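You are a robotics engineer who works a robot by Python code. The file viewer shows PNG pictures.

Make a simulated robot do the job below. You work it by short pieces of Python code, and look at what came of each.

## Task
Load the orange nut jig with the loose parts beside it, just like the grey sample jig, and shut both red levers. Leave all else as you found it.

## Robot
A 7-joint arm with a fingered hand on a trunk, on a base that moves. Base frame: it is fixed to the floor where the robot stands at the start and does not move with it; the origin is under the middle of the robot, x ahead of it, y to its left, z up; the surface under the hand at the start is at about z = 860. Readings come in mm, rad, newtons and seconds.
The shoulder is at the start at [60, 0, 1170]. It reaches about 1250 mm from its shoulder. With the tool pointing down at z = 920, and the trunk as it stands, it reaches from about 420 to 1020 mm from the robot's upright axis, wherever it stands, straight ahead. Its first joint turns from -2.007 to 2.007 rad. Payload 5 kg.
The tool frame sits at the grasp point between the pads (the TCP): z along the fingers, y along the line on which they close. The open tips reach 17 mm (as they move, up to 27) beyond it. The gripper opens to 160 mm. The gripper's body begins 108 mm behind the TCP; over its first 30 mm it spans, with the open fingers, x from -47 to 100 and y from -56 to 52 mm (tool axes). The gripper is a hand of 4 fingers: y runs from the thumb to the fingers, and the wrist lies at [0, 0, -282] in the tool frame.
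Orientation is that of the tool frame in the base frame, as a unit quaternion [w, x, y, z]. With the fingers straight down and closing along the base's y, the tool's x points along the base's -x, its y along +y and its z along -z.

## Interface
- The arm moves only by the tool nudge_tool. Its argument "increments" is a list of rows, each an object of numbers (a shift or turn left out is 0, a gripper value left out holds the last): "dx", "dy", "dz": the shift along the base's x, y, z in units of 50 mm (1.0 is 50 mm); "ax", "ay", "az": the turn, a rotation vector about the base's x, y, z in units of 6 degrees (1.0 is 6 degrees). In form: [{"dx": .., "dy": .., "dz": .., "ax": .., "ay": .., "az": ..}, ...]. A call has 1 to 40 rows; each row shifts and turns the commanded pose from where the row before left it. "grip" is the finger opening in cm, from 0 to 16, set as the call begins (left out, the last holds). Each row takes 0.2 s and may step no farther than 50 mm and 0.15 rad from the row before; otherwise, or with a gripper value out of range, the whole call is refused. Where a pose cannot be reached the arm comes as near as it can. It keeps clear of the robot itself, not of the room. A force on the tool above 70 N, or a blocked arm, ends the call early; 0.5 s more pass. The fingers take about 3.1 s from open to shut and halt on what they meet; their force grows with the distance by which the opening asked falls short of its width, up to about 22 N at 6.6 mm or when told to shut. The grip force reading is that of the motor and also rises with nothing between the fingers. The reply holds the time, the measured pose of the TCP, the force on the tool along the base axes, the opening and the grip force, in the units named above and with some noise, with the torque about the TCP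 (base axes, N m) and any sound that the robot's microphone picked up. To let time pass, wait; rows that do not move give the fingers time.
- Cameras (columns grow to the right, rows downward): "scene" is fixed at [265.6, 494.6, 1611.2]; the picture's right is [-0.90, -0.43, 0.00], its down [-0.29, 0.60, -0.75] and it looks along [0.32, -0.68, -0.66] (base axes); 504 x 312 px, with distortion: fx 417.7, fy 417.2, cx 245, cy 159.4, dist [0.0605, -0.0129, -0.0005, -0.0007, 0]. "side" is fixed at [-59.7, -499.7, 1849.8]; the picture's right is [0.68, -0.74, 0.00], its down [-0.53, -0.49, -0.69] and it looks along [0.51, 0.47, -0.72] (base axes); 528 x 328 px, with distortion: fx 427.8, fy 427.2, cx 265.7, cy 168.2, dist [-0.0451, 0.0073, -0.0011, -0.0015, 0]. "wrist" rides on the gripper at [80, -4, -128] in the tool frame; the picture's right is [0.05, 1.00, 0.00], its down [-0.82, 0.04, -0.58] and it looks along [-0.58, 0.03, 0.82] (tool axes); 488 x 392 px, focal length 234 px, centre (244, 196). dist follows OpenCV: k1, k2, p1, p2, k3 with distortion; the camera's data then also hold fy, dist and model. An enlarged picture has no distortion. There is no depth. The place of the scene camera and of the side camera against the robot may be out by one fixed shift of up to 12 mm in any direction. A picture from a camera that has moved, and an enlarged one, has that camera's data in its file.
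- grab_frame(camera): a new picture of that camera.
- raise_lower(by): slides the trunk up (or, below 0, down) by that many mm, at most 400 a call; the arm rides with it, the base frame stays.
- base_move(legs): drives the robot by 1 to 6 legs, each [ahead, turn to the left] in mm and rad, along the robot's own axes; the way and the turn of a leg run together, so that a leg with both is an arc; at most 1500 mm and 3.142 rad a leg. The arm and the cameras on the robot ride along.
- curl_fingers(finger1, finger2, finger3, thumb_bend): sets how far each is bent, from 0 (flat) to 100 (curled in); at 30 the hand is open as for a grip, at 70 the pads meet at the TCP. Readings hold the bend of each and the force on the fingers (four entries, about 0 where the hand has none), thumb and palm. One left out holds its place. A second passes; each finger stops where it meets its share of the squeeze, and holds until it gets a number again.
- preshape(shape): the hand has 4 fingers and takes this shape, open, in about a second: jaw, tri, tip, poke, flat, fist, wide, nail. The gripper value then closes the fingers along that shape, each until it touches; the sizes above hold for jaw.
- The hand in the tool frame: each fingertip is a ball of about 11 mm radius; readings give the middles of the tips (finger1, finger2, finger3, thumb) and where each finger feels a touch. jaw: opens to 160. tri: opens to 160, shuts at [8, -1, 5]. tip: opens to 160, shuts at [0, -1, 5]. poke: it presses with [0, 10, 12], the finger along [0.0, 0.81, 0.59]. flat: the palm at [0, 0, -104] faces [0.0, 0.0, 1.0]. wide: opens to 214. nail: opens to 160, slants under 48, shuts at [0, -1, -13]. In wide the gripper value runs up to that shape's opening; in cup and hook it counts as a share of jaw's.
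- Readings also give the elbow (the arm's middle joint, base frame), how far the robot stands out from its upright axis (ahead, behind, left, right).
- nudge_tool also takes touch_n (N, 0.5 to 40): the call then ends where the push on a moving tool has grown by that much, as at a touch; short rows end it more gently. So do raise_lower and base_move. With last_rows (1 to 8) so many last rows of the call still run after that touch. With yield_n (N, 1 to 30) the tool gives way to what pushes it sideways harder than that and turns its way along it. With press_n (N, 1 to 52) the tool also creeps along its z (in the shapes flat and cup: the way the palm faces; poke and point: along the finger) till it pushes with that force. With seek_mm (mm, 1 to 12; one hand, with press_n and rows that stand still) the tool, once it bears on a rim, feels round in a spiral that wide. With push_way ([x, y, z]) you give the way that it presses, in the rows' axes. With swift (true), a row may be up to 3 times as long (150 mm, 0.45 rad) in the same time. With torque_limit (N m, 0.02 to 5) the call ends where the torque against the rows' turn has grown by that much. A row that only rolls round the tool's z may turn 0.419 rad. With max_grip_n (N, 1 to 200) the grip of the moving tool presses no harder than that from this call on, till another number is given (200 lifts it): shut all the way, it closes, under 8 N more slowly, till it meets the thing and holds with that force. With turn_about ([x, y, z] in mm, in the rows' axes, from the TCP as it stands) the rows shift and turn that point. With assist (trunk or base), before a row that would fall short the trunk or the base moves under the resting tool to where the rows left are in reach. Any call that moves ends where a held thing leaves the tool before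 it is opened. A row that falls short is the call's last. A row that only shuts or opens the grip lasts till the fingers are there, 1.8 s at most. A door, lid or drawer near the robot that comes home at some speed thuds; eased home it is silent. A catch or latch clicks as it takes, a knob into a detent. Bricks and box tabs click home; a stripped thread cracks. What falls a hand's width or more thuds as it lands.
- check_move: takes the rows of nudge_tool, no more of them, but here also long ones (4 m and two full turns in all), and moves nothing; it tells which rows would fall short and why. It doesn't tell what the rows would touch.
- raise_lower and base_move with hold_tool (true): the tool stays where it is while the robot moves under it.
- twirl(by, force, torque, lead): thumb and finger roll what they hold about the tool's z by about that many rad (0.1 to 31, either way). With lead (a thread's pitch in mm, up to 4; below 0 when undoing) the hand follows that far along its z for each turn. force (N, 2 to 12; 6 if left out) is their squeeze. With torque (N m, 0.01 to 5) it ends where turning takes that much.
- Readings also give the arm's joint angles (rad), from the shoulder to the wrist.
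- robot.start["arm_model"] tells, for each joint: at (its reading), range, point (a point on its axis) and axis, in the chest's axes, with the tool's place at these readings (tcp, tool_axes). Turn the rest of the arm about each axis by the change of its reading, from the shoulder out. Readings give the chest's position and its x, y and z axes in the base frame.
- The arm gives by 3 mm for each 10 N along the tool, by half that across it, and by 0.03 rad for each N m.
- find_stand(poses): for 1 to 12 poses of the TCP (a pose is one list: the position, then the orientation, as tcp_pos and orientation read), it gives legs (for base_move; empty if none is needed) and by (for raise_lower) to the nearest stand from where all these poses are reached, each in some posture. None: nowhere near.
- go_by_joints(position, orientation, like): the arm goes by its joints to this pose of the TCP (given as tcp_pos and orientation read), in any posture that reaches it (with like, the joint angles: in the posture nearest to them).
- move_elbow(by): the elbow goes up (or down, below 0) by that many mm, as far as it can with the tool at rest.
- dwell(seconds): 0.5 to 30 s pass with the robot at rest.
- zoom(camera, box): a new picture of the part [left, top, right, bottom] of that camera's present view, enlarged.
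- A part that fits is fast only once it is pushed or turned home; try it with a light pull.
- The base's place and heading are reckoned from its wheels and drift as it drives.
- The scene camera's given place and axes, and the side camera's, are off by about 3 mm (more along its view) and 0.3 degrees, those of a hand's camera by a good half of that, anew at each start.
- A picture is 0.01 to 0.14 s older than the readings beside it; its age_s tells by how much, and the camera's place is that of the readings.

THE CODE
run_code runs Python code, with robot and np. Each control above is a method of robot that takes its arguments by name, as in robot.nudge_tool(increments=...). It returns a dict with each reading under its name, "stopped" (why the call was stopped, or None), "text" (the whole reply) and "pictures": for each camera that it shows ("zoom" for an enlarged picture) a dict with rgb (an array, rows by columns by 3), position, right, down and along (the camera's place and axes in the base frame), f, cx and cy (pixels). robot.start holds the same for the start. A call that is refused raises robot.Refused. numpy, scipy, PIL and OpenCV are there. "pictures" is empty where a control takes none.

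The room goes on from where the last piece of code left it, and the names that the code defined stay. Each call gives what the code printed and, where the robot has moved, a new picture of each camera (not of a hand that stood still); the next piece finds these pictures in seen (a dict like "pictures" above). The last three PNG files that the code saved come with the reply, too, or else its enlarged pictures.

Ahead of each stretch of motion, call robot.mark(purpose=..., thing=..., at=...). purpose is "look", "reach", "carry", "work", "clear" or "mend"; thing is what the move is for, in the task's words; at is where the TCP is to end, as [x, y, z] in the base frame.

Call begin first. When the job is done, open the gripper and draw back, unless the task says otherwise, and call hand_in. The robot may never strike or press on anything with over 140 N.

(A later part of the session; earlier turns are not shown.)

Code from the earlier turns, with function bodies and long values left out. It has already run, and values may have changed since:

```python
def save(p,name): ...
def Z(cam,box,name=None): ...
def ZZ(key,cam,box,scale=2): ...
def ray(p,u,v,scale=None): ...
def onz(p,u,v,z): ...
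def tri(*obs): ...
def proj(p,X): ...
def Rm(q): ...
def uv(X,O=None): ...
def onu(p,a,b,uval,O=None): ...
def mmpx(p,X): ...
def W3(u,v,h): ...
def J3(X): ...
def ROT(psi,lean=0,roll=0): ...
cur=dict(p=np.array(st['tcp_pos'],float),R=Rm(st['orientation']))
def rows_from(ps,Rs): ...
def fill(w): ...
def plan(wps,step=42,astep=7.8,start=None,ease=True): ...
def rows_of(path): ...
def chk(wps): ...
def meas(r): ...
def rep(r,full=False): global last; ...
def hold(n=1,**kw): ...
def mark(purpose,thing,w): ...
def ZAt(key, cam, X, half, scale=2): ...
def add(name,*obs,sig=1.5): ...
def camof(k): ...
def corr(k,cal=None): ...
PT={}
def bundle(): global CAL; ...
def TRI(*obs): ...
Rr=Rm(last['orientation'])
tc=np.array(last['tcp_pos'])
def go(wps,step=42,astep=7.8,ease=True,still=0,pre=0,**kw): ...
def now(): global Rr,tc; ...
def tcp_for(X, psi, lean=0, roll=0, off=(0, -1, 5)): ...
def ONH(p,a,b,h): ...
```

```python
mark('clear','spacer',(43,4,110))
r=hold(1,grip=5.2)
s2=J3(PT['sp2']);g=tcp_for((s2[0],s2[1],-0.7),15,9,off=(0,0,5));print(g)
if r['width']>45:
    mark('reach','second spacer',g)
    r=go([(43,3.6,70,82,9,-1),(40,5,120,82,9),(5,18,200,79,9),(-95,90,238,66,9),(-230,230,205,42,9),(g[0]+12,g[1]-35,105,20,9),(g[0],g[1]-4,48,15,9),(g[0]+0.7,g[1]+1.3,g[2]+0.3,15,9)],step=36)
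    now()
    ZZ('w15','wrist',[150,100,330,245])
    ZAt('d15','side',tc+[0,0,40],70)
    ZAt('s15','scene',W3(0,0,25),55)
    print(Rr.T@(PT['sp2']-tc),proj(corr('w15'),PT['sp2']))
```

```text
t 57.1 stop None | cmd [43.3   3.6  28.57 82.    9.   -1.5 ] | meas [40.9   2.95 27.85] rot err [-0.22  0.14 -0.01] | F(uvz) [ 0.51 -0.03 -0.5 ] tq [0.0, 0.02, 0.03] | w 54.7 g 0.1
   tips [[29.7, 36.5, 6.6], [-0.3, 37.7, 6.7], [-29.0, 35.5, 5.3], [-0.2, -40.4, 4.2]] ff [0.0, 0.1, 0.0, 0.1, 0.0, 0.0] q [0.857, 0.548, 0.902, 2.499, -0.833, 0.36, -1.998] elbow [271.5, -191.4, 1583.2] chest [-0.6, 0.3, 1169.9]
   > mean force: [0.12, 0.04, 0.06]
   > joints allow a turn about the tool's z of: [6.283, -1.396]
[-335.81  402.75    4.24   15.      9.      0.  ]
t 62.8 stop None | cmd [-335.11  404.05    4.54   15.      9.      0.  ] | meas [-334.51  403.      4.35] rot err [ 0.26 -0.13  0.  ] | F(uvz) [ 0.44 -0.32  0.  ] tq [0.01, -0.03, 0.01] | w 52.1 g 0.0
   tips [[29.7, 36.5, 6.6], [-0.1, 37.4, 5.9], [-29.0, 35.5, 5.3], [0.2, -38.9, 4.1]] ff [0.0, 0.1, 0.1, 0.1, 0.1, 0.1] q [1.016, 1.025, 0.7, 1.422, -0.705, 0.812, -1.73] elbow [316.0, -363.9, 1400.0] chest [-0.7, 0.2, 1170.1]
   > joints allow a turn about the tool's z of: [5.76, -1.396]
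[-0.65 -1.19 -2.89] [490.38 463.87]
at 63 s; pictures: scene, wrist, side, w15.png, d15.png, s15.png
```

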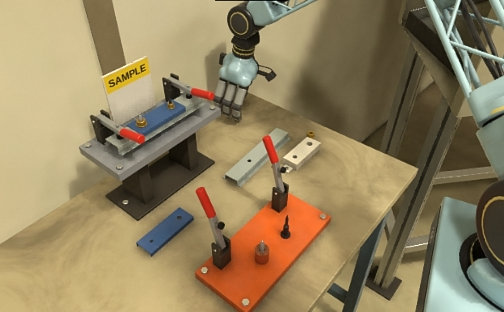

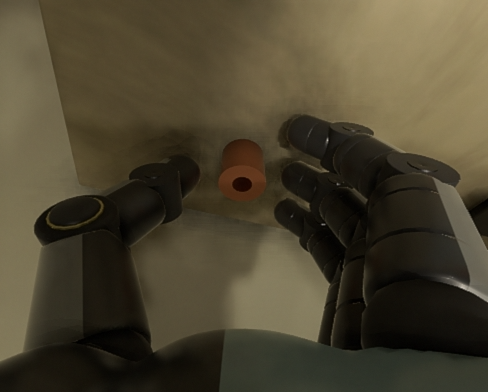

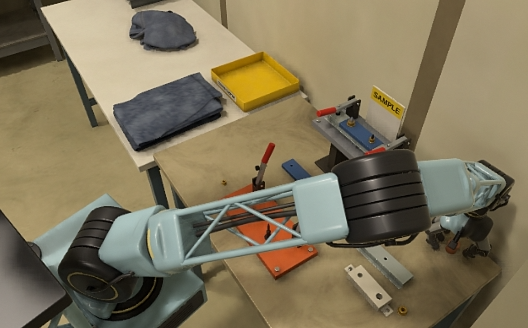

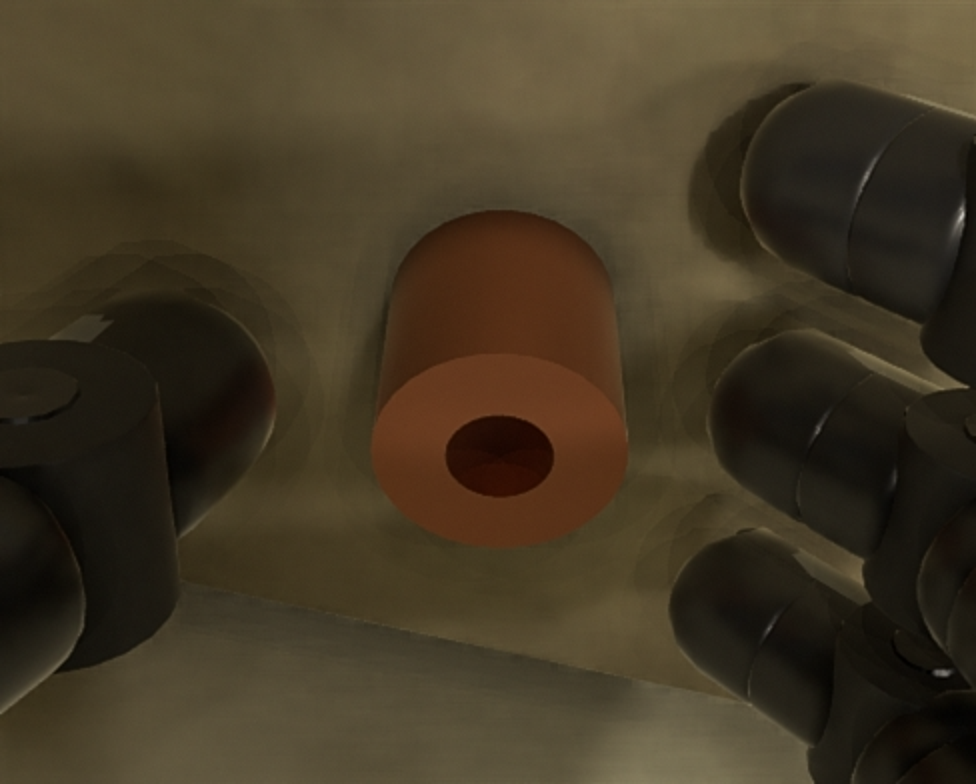

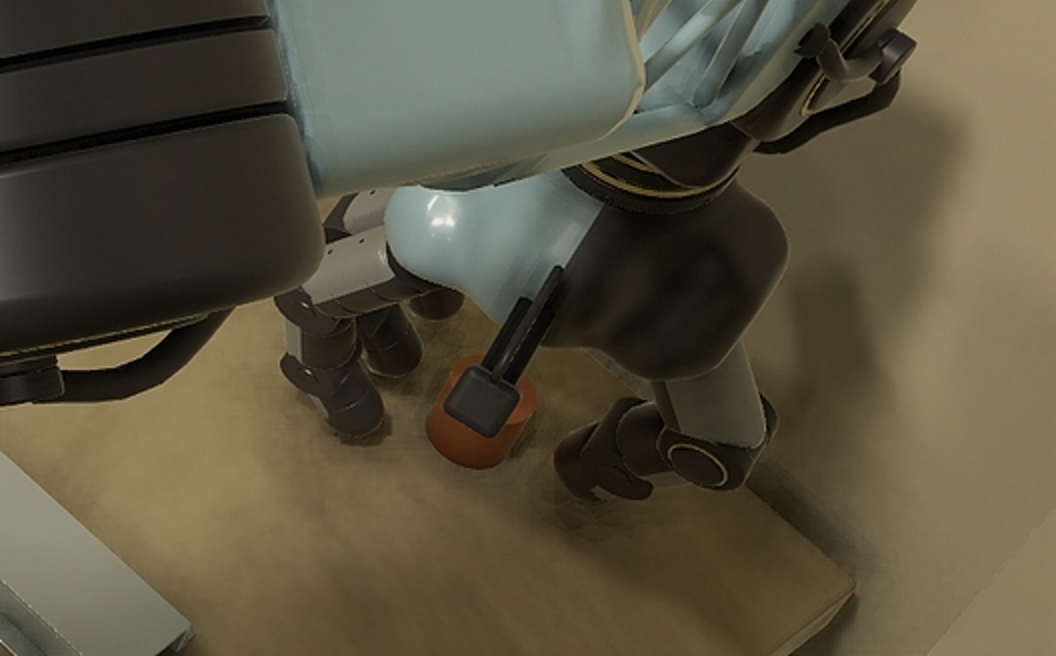

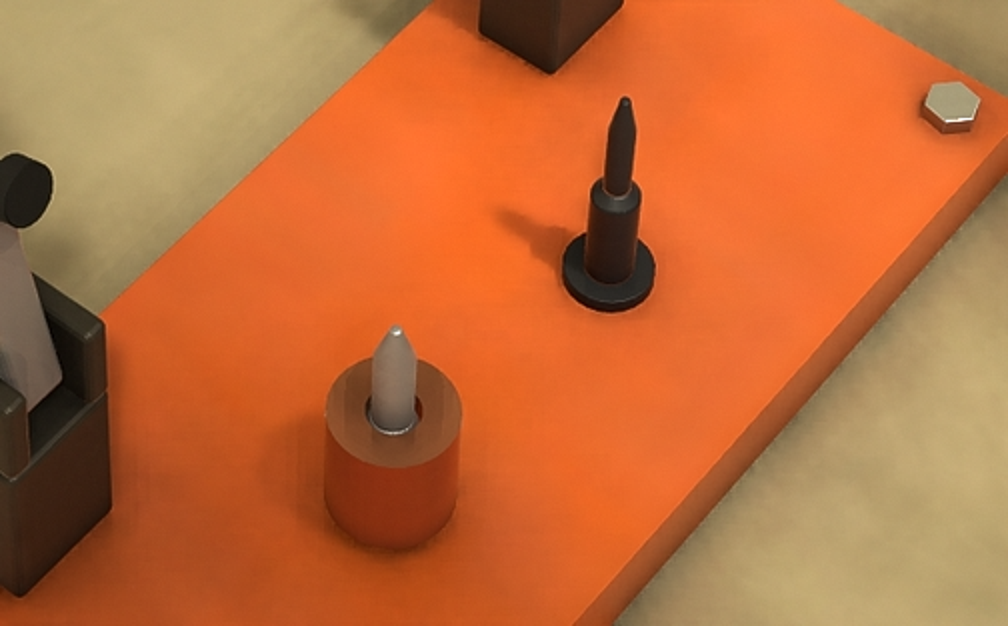

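```python
r=hold(8,grip=0,max_grip_n=12)
if r['grasp_force']<8: r=hold(3)
c=cur['w'].copy()
if r['finger forces'][1]>3 and r['finger forces'][4]>3:
    mark('carry','second spacer',(-41,3,28))
    r=go([(c[0],c[1]-4,45,15,9),(c[0]+12,c[1]-35,110,20,9),(-235,230,212,45,9),(-110,85,248,72,9),(-45,8,200,85,9,-1),(-40.5,3.6,140,86,9,-1.5),(-40.5,3.6,95,86,9,-1.5)],step=38)
    now()
    ZZ('w16','wrist',[150,70,330,215])
    ZAt('d16','side',tc+[0,0,-35],40)
    ZAt('s16','scene',tc+[0,0,-35],55)
```

```text
t 65.9 stop None | cmd [-335.11  404.05    4.54   15.      9.      0.  ] | meas [-334.58  403.12    4.05] rot err [ 0.26 -0.13  0.  ] | F(uvz) [0.15 0.17 0.3 ] tq [-0.02, 0.0, 0.0] | w 14.9 g 12.1
   tips [[29.9, 2.4, 4.7], [0.1, 25.1, 6.0], [-30.4, 5.7, 5.5], [0.8, -22.8, 3.2]] ff [0.0, 3.9, 0.0, 0.0, 4.3, 0.1] q [1.016, 1.025, 0.7, 1.424, -0.705, 0.812, -1.73] elbow [316.0, -363.9, 1400.0] chest [-0.5, -0.0, 1170.1]
   > mean force: [-0.05, -0.17, 0.1]
   > touch: [-, [1.6, 16.8, 6.8], -, [-1.3, -12.9, 4.0]]
   > joints allow a turn about the tool's z of: [5.76, -1.396]
t 70.6 stop None | cmd [-40.5   3.6  95.   86.    9.   -1.5] | meas [-39.99   2.89  93.85] rot err [-0.05 -0.03 -0.04] | F(uvz) [ 0.29 -0.07 -2.7 ] tq [-0.01, -0.03, -0.01] | w 10.4 g 12.7
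   tips [[29.9, -1.9, 4.2], [-0.2, 24.9, 7.1], [-30.8, -0.8, 3.5], [-0.4, -21.7, 3.7]] ff [0.1, 7.9, 0.0, 0.1, 7.9, 0.0] q [1.382, 0.557, 1.29, 2.489, -0.703, 0.599, -2.354] elbow [150.5, -257.8, 1589.4] chest [-0.8, 0.4, 1170.5]
   > touch: [-, [1.3, 17.1, 5.7], -, [-1.7, -12.2, 3.8]]
   > joints allow a turn about the tool's z of: [6.283, -1.047]
at 71 s; pictures: scene, wrist, side, w16.png, d16.png, s16.png
```

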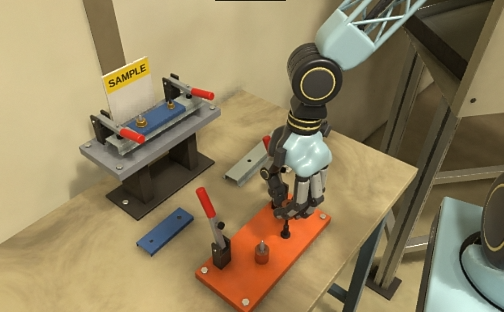

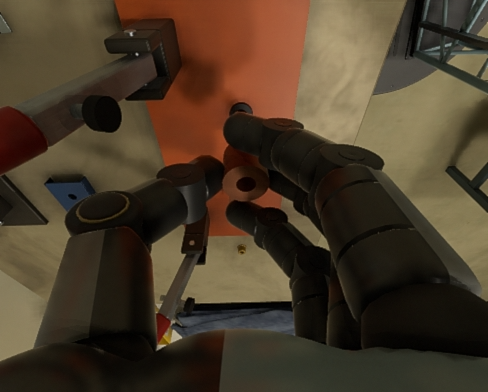

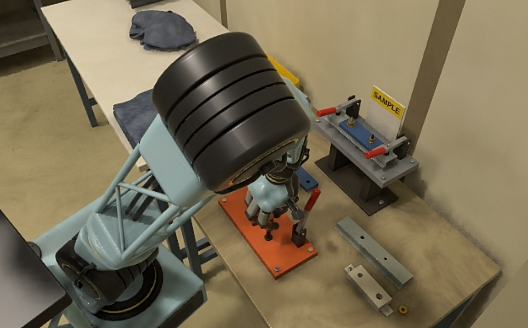

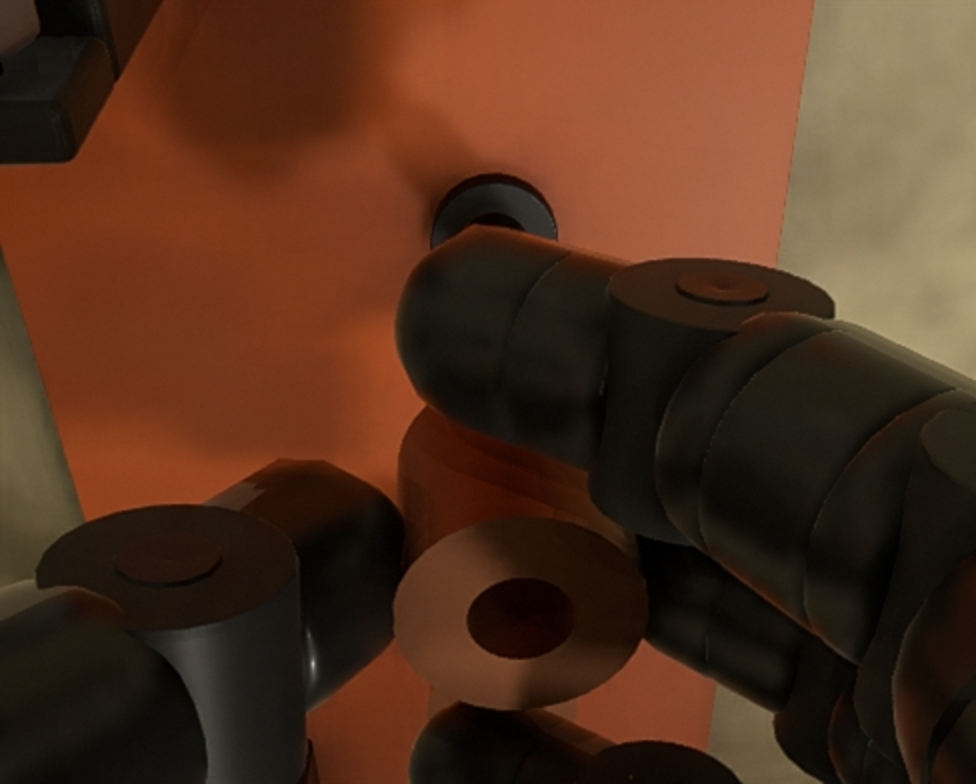

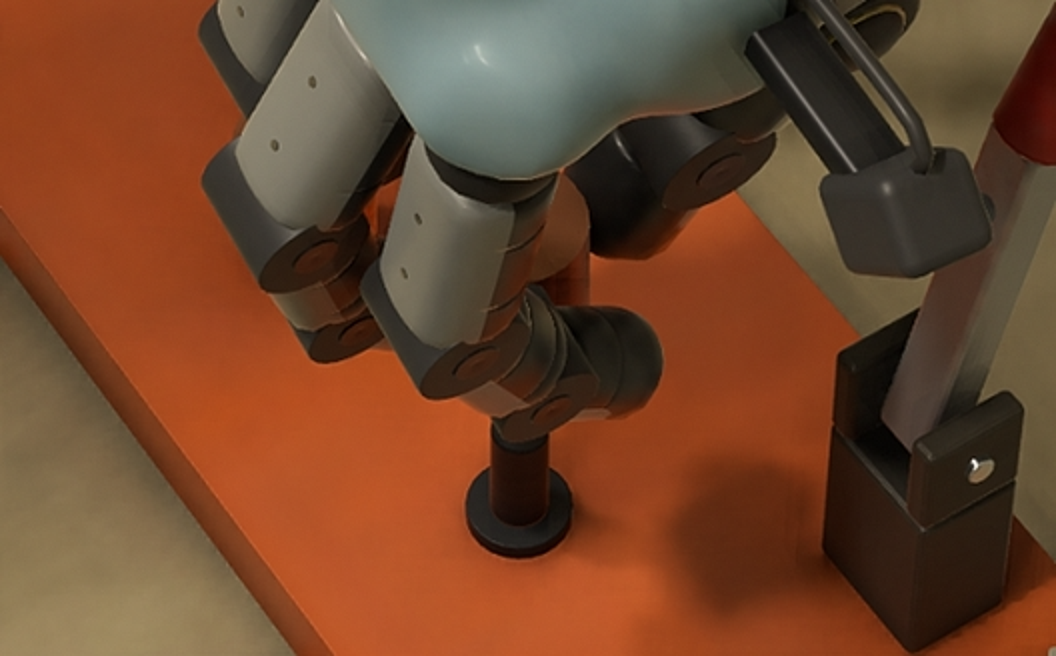

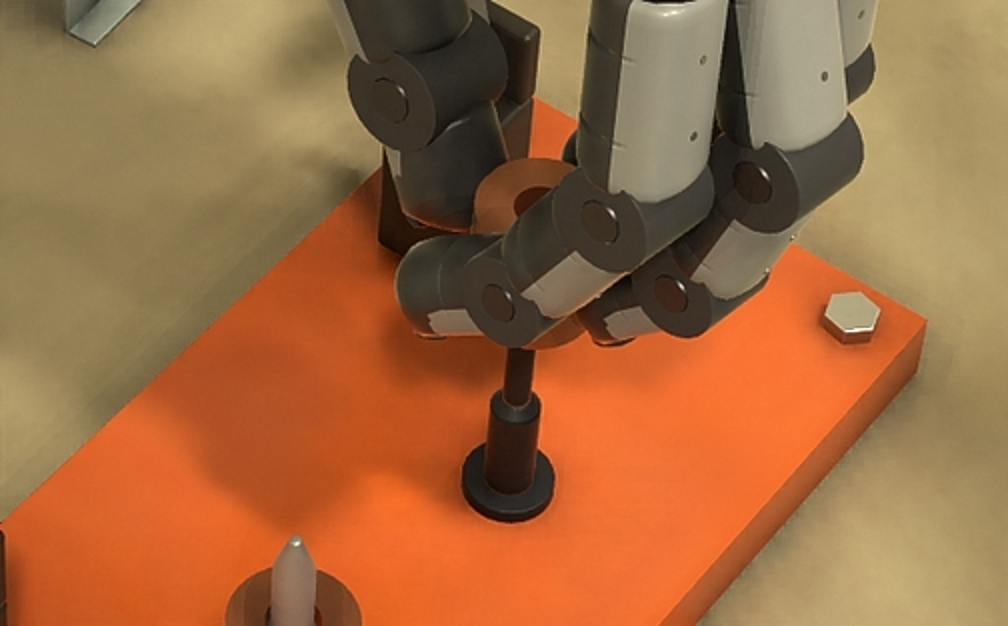

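```python
print('top',TRI(('w16',520.5,618),('s16',541,204)),TRI(('d16',516,222),('s16',541,204)))
print('collar',TRI(('d16',519.5,506),('s16',508.5,477)),TRI(('w16',494,232),('s16',508.5,477)))
print('wrist top',ONH('w16',520.5,618,97),'collar',ONH('w16',494,232,1))
print(proj(corr('d16'),W3(-40.8,2.5,97)),proj(corr('s16'),W3(-40.8,2.5,97)),proj(corr('w16'),W3(-40.8,2.5,97)))
```

```text
top (array([-40.64,   0.69,  97.15]), [0.49, 0.49]) (array([-40.79,   1.11,  96.81]), [0.22, 0.22])
collar (array([-40.75,   2.45,   0.64]), [0.13, 0.13]) (array([-41.93,   2.75,  -0.88]), [0.47, 0.47])
wrist top [-40.74   0.23  97.  ] collar [-42.99   2.31   1.  ]
[523.04 217.52] [536.74 200.88] [500.94 617.96]
at 71 s; pictures: none, as the robot has not moved
```

```python
r=go([(-40.1,4.4,90,86,9,-1.8),(-40.1,4.4,23,86,9,-1.8)],step=4,touch_n=5,ease=False)
now()
ZZ('w17','wrist',[150,100,330,245])
ZAt('s17','scene',tc+[0,0,-10],55)
ZZ('d17','side',[330,210,425,295])
```

```text
t 75.1 stop stopped in row 19: the force on the tool changed by as much as was asked; the commanded pose now lies on the row's line, as far along as the tool got | cmd [-40.1    4.4   28.34  86.     9.    -1.8 ] | meas [-41.83   4.19  28.35] rot err [-0.35 -0.05 -0.09] | F(uvz) [-0.32 -0.02 -0.3 ] tq [-0.02, -0.02, 0.01] | w 10.4 g 12.1
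   tips [[29.9, -1.9, 4.2], [0.2, 25.5, 5.8], [-30.8, -0.8, 3.5], [-0.4, -21.7, 3.7]] ff [0.0, 8.5, 0.1, 0.0, 8.5, 0.1] q [1.152, 0.613, 1.005, 2.505, -0.906, 0.45, -2.206] elbow [214.4, -262.8, 1562.9] chest [-0.7, 0.3, 1170.4]
   > touch: [-, [0.9, 16.8, 5.9], -, [-0.6, -11.5, 4.0]]
   > joints allow a turn about the tool's z of: [6.283, -1.047]
   > stopped in row 19: the force on the tool changed by as much as was asked; the commanded pose now lies on the row's line, as far along as the tool got
at 75 s; pictures: scene, wrist, side, w17.png, s17.png, d17.png
```

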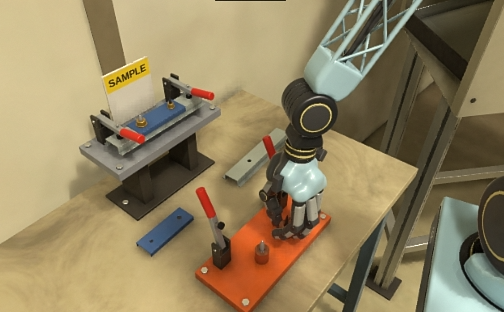

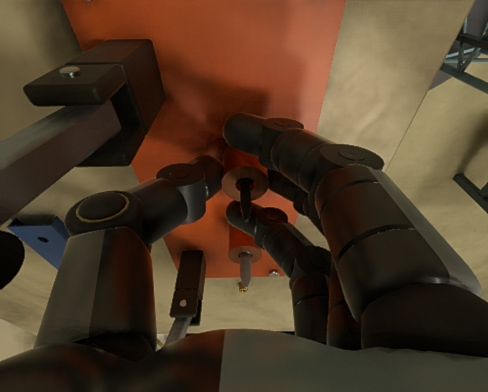

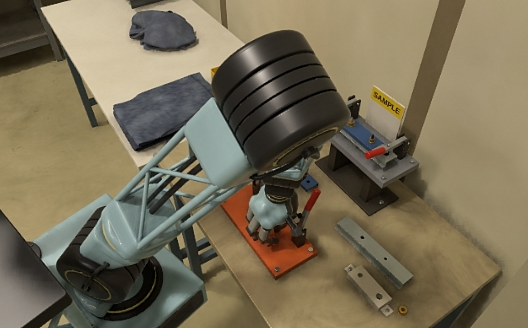

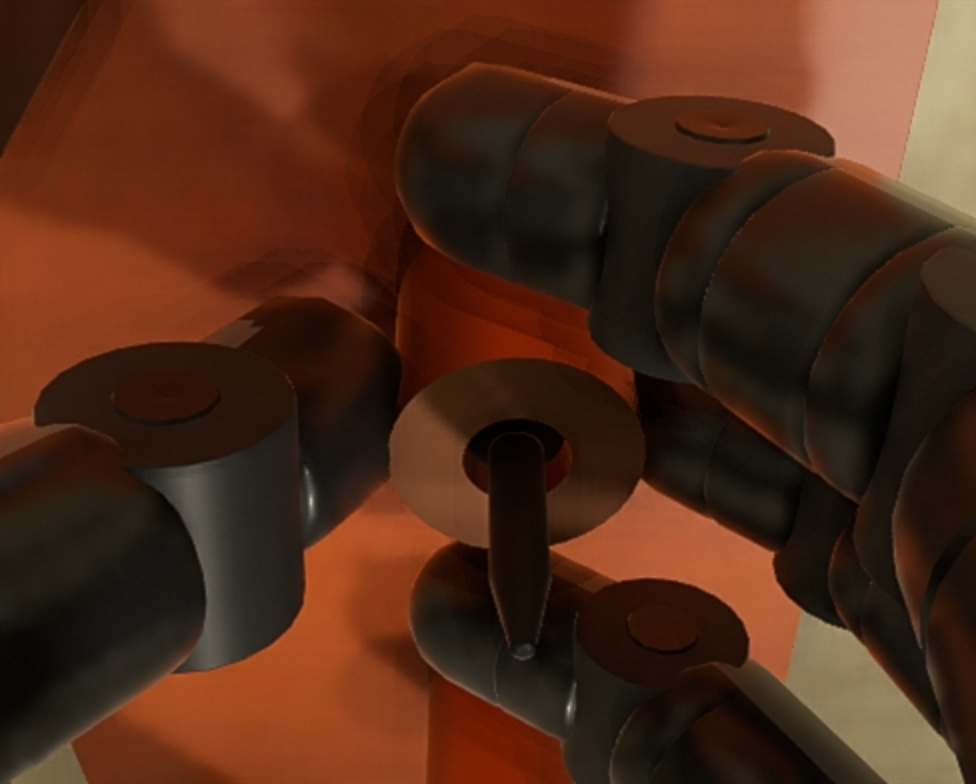

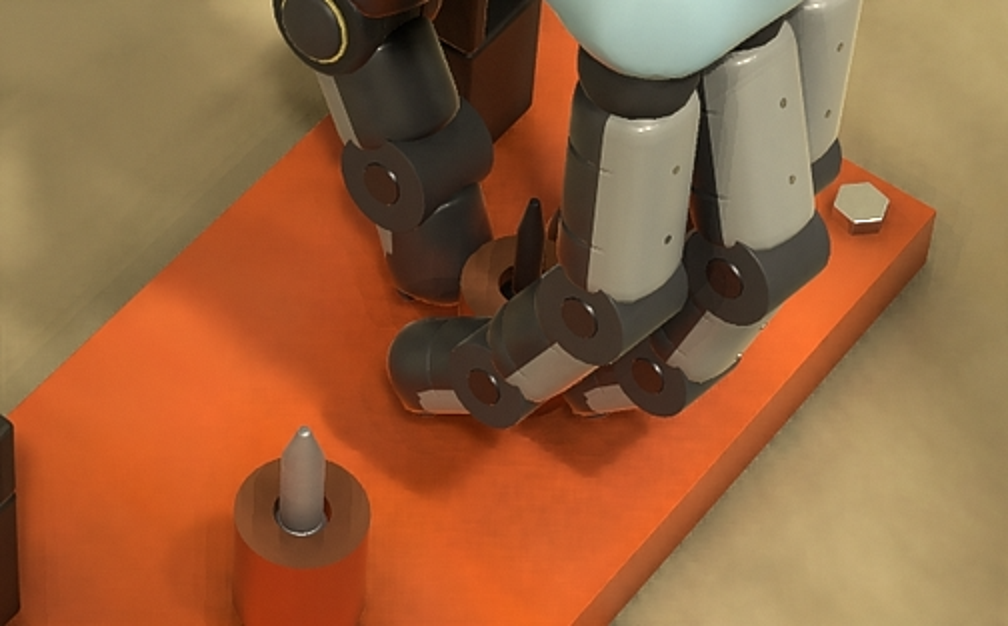

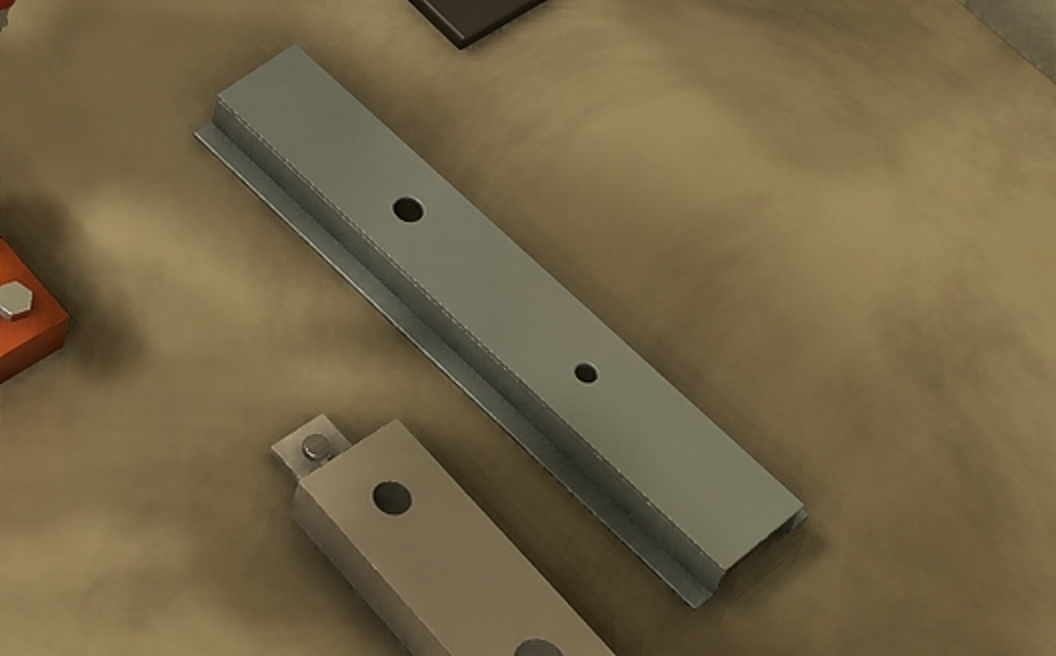

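```python
rL=ONH('d17',408,209,-4.8);rS=ONH('d17',586,373,-4.8);print(rL,rS,np.linalg.norm(rL-rS),J3(PT['railL']))
print([J3(PT[k]) for k in ('rail_c1','rail_c2','rail_c3','rail_c4')])
X,e=tri((corr('w2'),960,531),(corr('d2'),279,308));print('distal joint',J3(X)-[-263.5,130.86,22.95],e)
rc=(rL+rS)/2;ang=np.degrees(np.arctan2(-(rL-rS)[1],(rL-rS)[0]));print(rc,ang)
g=tcp_for((rc[0],rc[1],-7.4),90+ang,0,-2,off=(0,0,5));print(g)
wps=[(-40.5,4,70,86,7,-1),(-42,5,125,87,4),(-52,18,205,88,1),(-130,110,238,90),(-212,205,170,92,0,-1),(g[0],g[1],60,g[3],0,-2),(g[0]+0.5,g[1]+0.8,g[2]+1.5,g[3],0,-2)]
t=chk(wps);print(t)
if t.startswith('every'):
    mark('clear','second spacer',(-42,4,120))
    r=hold(1,grip=5.2)
    if r['width']>45:
        mark('reach','grey rail',g)
        r=go(wps,step=36)
        now()
        ZZ('w18','wrist',[130,40,350,260])
        ZAt('s18','scene',tc+[0,0,10],60)
        ZAt('d18','side',tc+[0,0,10],60)
```

```text
[-179.14  217.49   -4.8 ] [-263.26  222.77   -4.8 ] 84.28728890392182 [-179.08  217.56   -4.85]
[array([-100.57,  232.09,   -5.65]), array([-103.09,  193.34,   -5.9 ]), array([-342.07,  208.57,   -5.55]), array([-339.61,  247.83,   -5.13])]
distal joint [ 20.64 -38.95  13.83] [0.21, 0.21]
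[-221.2   220.13   -4.8 ] 3.593208446075007
[-221.19  220.3    -2.4    93.59    0.     -2.  ]
every row is in reach
fingertips at the last pose, as now bent (base frame): [[599.0, -315.0, 876.0], [578.0, -281.0, 875.0], [608.0, -256.0, 876.0], [624.0, -289.0, 876.0]]
t 77.0 stop None | cmd [-40.1    4.4   28.34  86.     9.    -1.8 ] | meas [-41.8    4.28  28.35] rot err [-0.35 -0.05 -0.09] | F(uvz) [-0.07  0.12  0.3 ] tq [0.01, 0.02, 0.0] | w 54.7 g 0.0
   tips [[30.5, 35.5, 6.1], [0.0, 42.0, 6.7], [-29.8, 37.6, 5.3], [0.4, -39.7, 4.3]] ff [0.0, 0.0, 0.0, 0.0, 0.0, 0.0] q [1.152, 0.613, 1.005, 2.505, -0.906, 0.45, -2.206] elbow [214.4, -262.8, 1562.9] chest [-0.6, 0.3, 1170.5]
   > mean force: [0.01, -0.28, 0.15]
   > joints allow a turn about the tool's z of: [6.283, -1.047]
t 81.5 stop None | cmd [-220.69  221.1    -0.9    93.59    0.     -2.  ] | meas [-221.52  220.59   -1.05] rot err [-0.05 -0.02 -0.1 ] | F(uvz) [-0.56  0.24  0.3 ] tq [0.03, 0.01, 0.02] | w 52.2 g 0.0
   tips [[30.5, 35.5, 6.1], [0.2, 36.9, 7.6], [-29.8, 37.6, 5.3], [-0.3, -38.4, 3.6]] ff [0.0, 0.0, 0.1, 0.0, 0.0, 0.0] q [1.182, 0.953, 0.956, 1.918, -1.026, 0.906, -2.623] elbow [251.4, -377.2, 1439.6] chest [-0.1, -1.0, 1170.0]
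   > joints allow a turn about the tool's z of: [6.283, -0.524]
at 82 s; pictures: scene, wrist, side, w18.png, s18.png, d18.png
```

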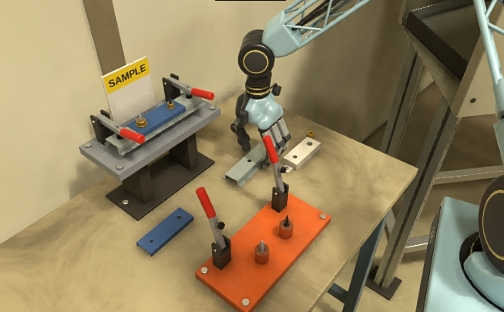

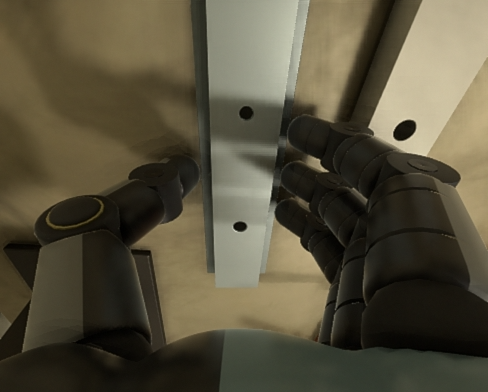

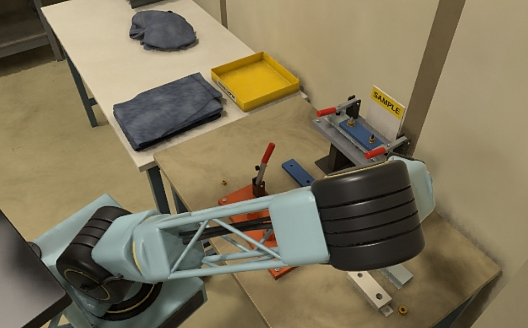

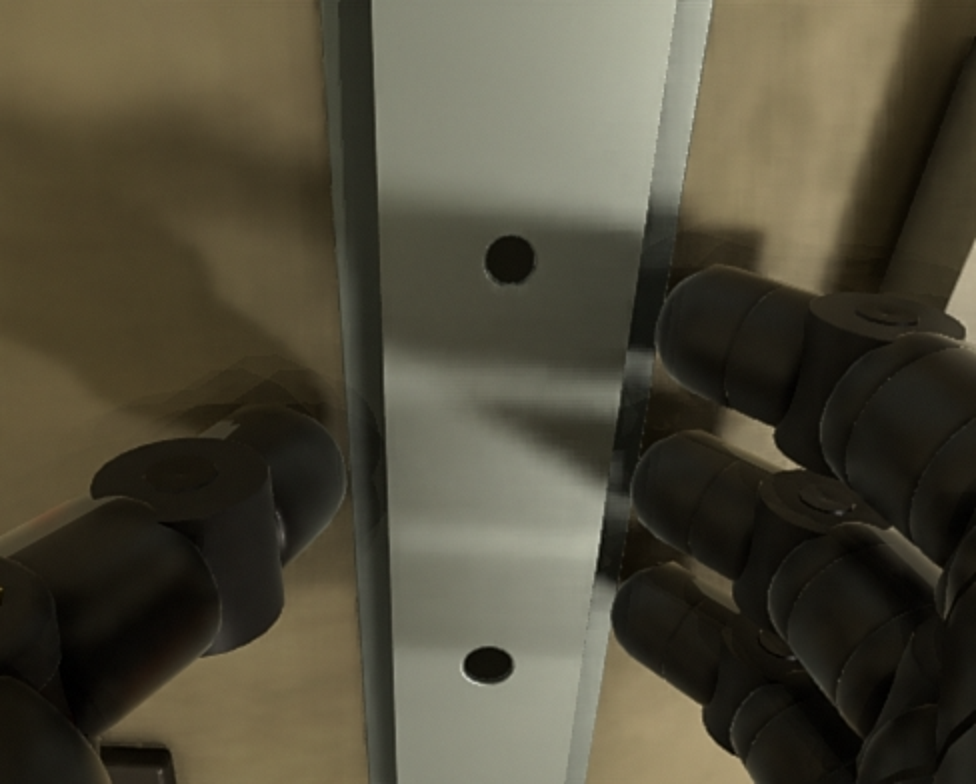

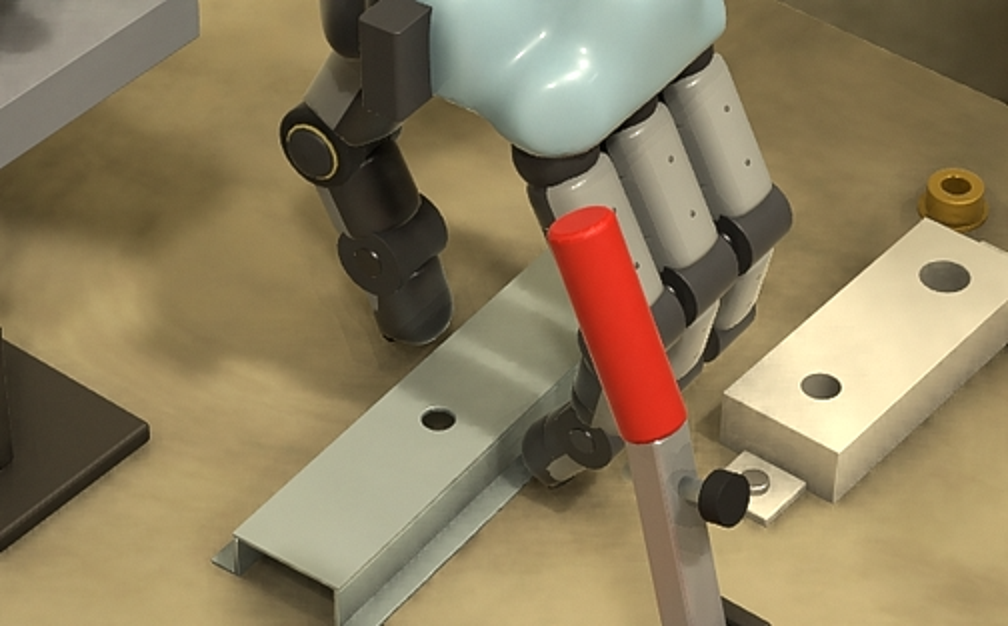

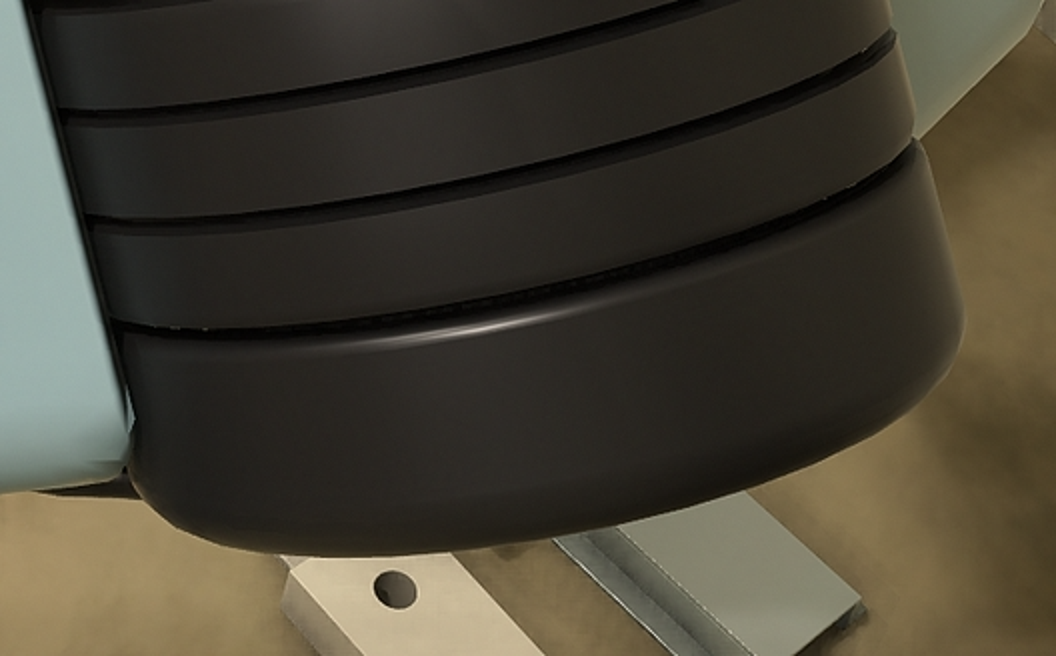

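```python
for h in (-3.8,-4.8,-5.8):
    a=ONH('w18',488.5,665,h);b=ONH('w18',510.5,260,h);print(h,a,b,np.linalg.norm(a-b),Rr.T@(W3(*a)-tc),Rr.T@(W3(*b)-tc))
print(TRI(('w18',488.5,665),('s18',438,418.5)))
print('nutL',TRI(('s18',956,185),('d_pin',771,530),('w1',83,154)))
```

```text
-3.8 [-180.83  218.86   -3.8 ] [-263.9   224.23   -3.8 ] 83.24919964227784 [-40.72  -0.84   2.71] [42.53 -1.14  2.73]
-4.8 [-179.9   218.74   -4.8 ] [-263.62  224.15   -4.8 ] 83.8948295574683 [-41.65  -0.81   3.71] [42.24 -1.11  3.73]
-5.8 [-178.98  218.62   -5.8 ] [-263.35  224.07   -5.8 ] 84.54045947265872 [-42.58  -0.79   4.72] [41.96 -1.09  4.74]
(array([-179.72,  218.42,   -5.22]), [0.32, 0.32])
nutL (array([-389.17,  162.87,  -11.62]), [0.1, 0.2, 0.28])
at 82 s; pictures: none, as the robot has not moved
```

```python
c=cur['w'].copy();c[2]=-2.6
r=go([c],ease=False,still=8,grip=0,max_grip_n=20)
if r['grasp_force']<15: r=hold(3)
now();ZZ('w19','wrist',[130,40,350,260])
if r['finger forces'][4]>6:
    mark('carry','grey rail',(1,2.5,36))
    r=go([(c[0],c[1]-2,35,c[3],0,-2)],step=12)
    now();ZZ('w20','wrist',[130,40,350,260]);ZAt('s20','scene',tc+[0,0,-10],60)
```

```text
t 83.5 stop None | cmd [-220.69  221.1    -2.6    93.59    0.     -2.  ] | meas [-220.71  221.73   -3.45] rot err [ 0.04  0.05 -0.19] | F(uvz) [-1.02  0.88  1.7 ] tq [0.02, 0.04, -0.04] | w 36.6 g 19.8
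   tips [[29.5, 28.7, 5.7], [0.0, 27.1, 6.4], [-29.9, 28.6, 5.5], [-0.2, -30.5, 3.2]] ff [5.9, 7.7, 5.1, 0.0, 18.8, 0.1] q [1.178, 0.955, 0.956, 1.916, -1.026, 0.908, -2.623] elbow [254.6, -378.7, 1438.4] chest [0.0, -0.9, 1170.0]
   > mean force: [0.65, -0.27, 2.45]
   > touch: [[30.0, 19.7, 7.8], [-0.2, 22.1, 9.6], [-29.9, 20.0, 5.7], [-0.6, -21.3, 4.8]]
   > joints allow a turn about the tool's z of: [6.283, -0.524]
t 84.8 stop None | cmd [-220.69  219.1    35.     93.59    0.     -2.  ] | meas [-222.2   219.94   33.45] rot err [-0.05 -0.02 -0.19] | F(uvz) [ 1.41 -0.15 -3.6 ] tq [-0.04, 0.02, 0.0] | w 36.4 g 20.2
   tips [[29.5, 28.7, 5.7], [0.0, 27.1, 6.4], [-29.9, 28.6, 5.5], [-0.2, -30.5, 3.2]] ff [5.9, 6.3, 5.4, 0.0, 17.1, 0.0] q [1.215, 0.913, 1.011, 1.923, -0.983, 0.949, -2.649] elbow [237.0, -370.5, 1456.6] chest [0.1, -0.9, 1170.4]
   > touch: [[30.3, 19.3, 6.0], [-0.1, 19.8, 7.2], [-30.1, 20.2, 5.6], [-0.5, -20.3, 4.4]]
   > joints allow a turn about the tool's z of: [6.283, -0.524]
at 85 s; pictures: scene, wrist, side, w19.png, w20.png, s20.png
```

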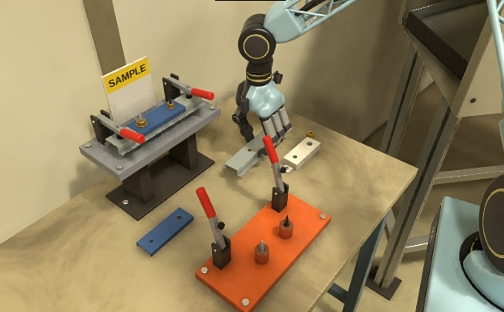

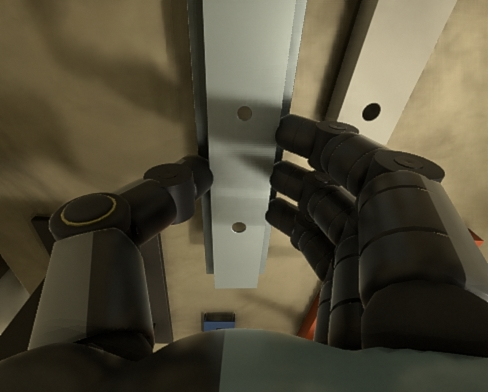

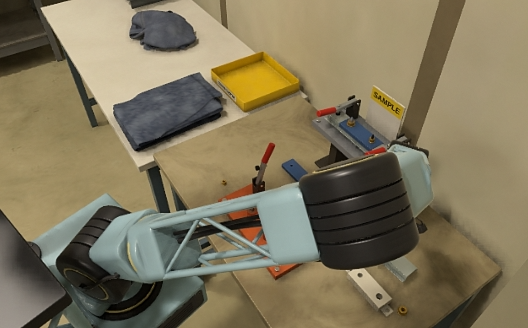

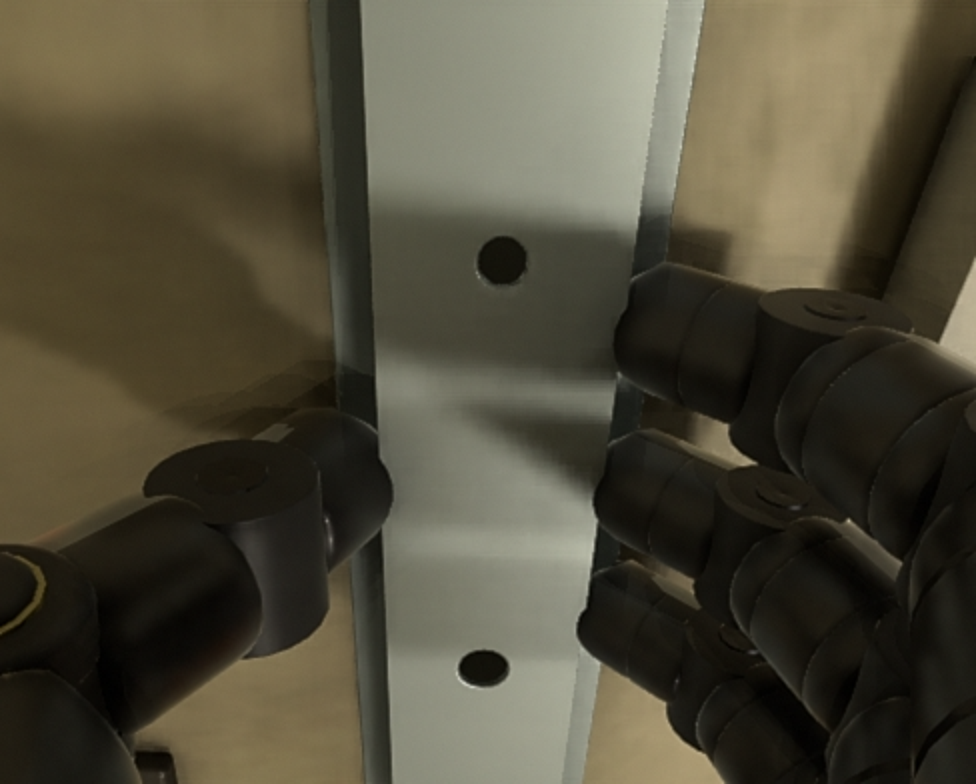

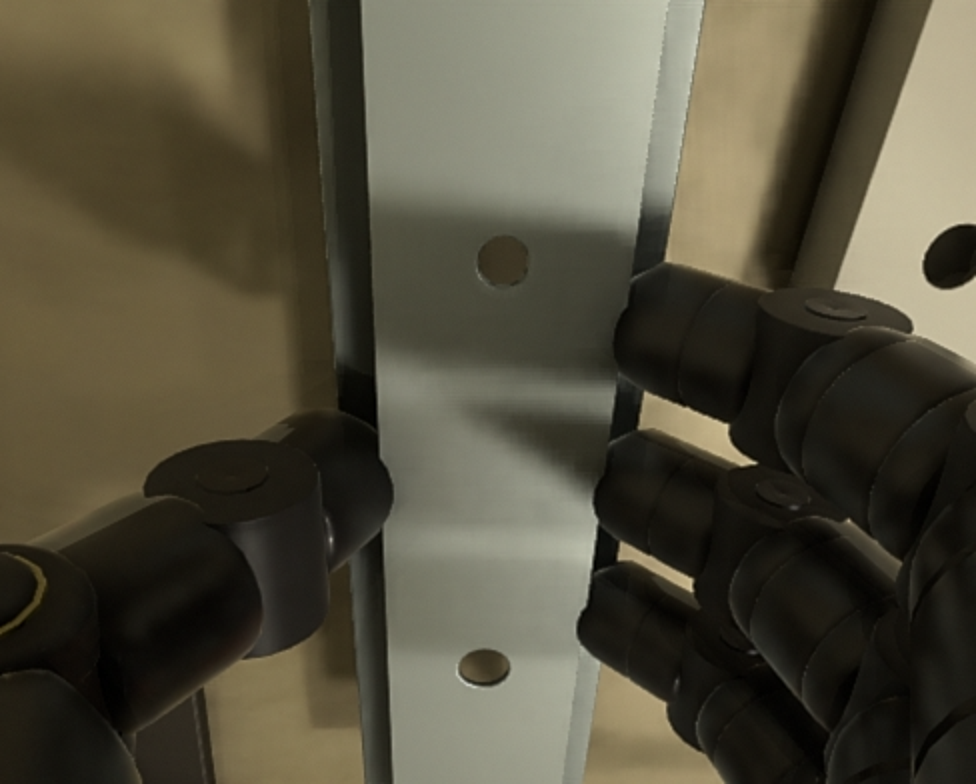

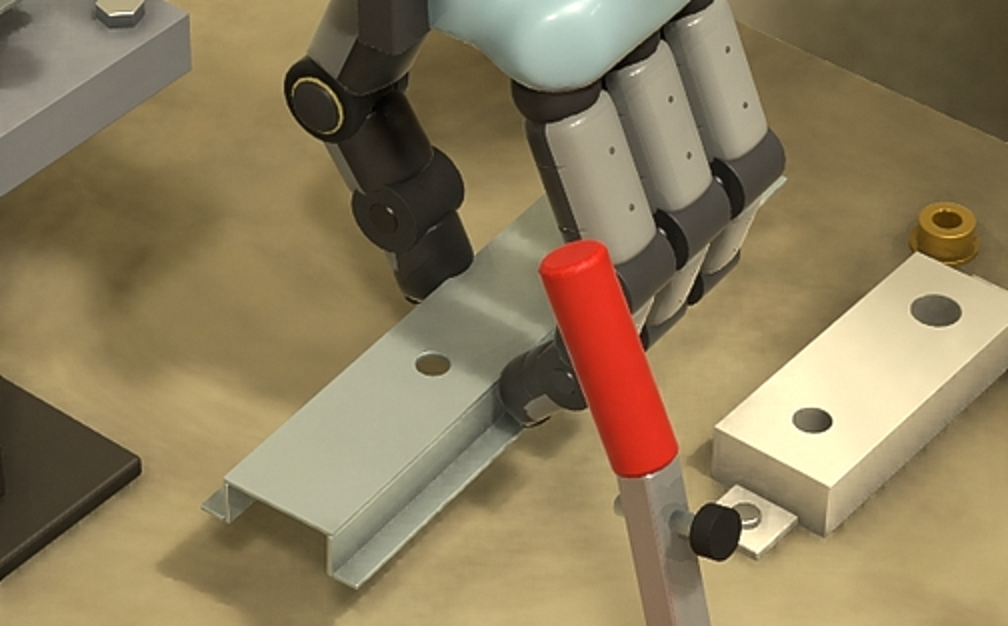

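```python
r=go([(-214,192,150,93,0,-2),(-170,148,230,92.5,0,-2),(-62,52,243,91,0,-2),(-2,4,198,90.2,0,-2),(1.8,1.2,140,90.2,0,-2),(1.8,1.2,70,90.2,0,-2)],step=30)
now()
ZZ('w21','wrist',[130,40,350,260])
ZAt('s21','scene',tc+[0,0,-15],75)
ZAt('d21','side',tc+[0,0,-15],65)
```

```text
t 89.7 stop None | cmd [ 1.8  1.2 70.  90.2  0.  -2. ] | meas [ 1.96 -0.09 68.65] rot err [ 0.04 -0.    0.2 ] | F(uvz) [-0.17  0.56 -3.2 ] tq [0.0, 0.02, 0.03] | w 36.3 g 20.3
   tips [[29.5, 28.7, 5.7], [0.0, 27.1, 6.4], [-29.9, 28.6, 5.5], [-0.2, -30.5, 3.2]] ff [5.7, 5.8, 5.9, 0.1, 17.6, 0.0] q [0.991, 0.497, 1.073, 2.471, -0.796, 0.611, -2.159] elbow [233.1, -192.0, 1600.5] chest [-0.1, -0.7, 1170.2]
   > touch: [[29.9, 20.2, 6.0], [0.1, 20.2, 6.0], [-30.3, 20.0, 5.4], [0.6, -20.3, 4.0]]
   > joints allow a turn about the tool's z of: [6.283, -1.222]
at 90 s; pictures: scene, wrist, side, w21.png, s21.png, d21.png
```

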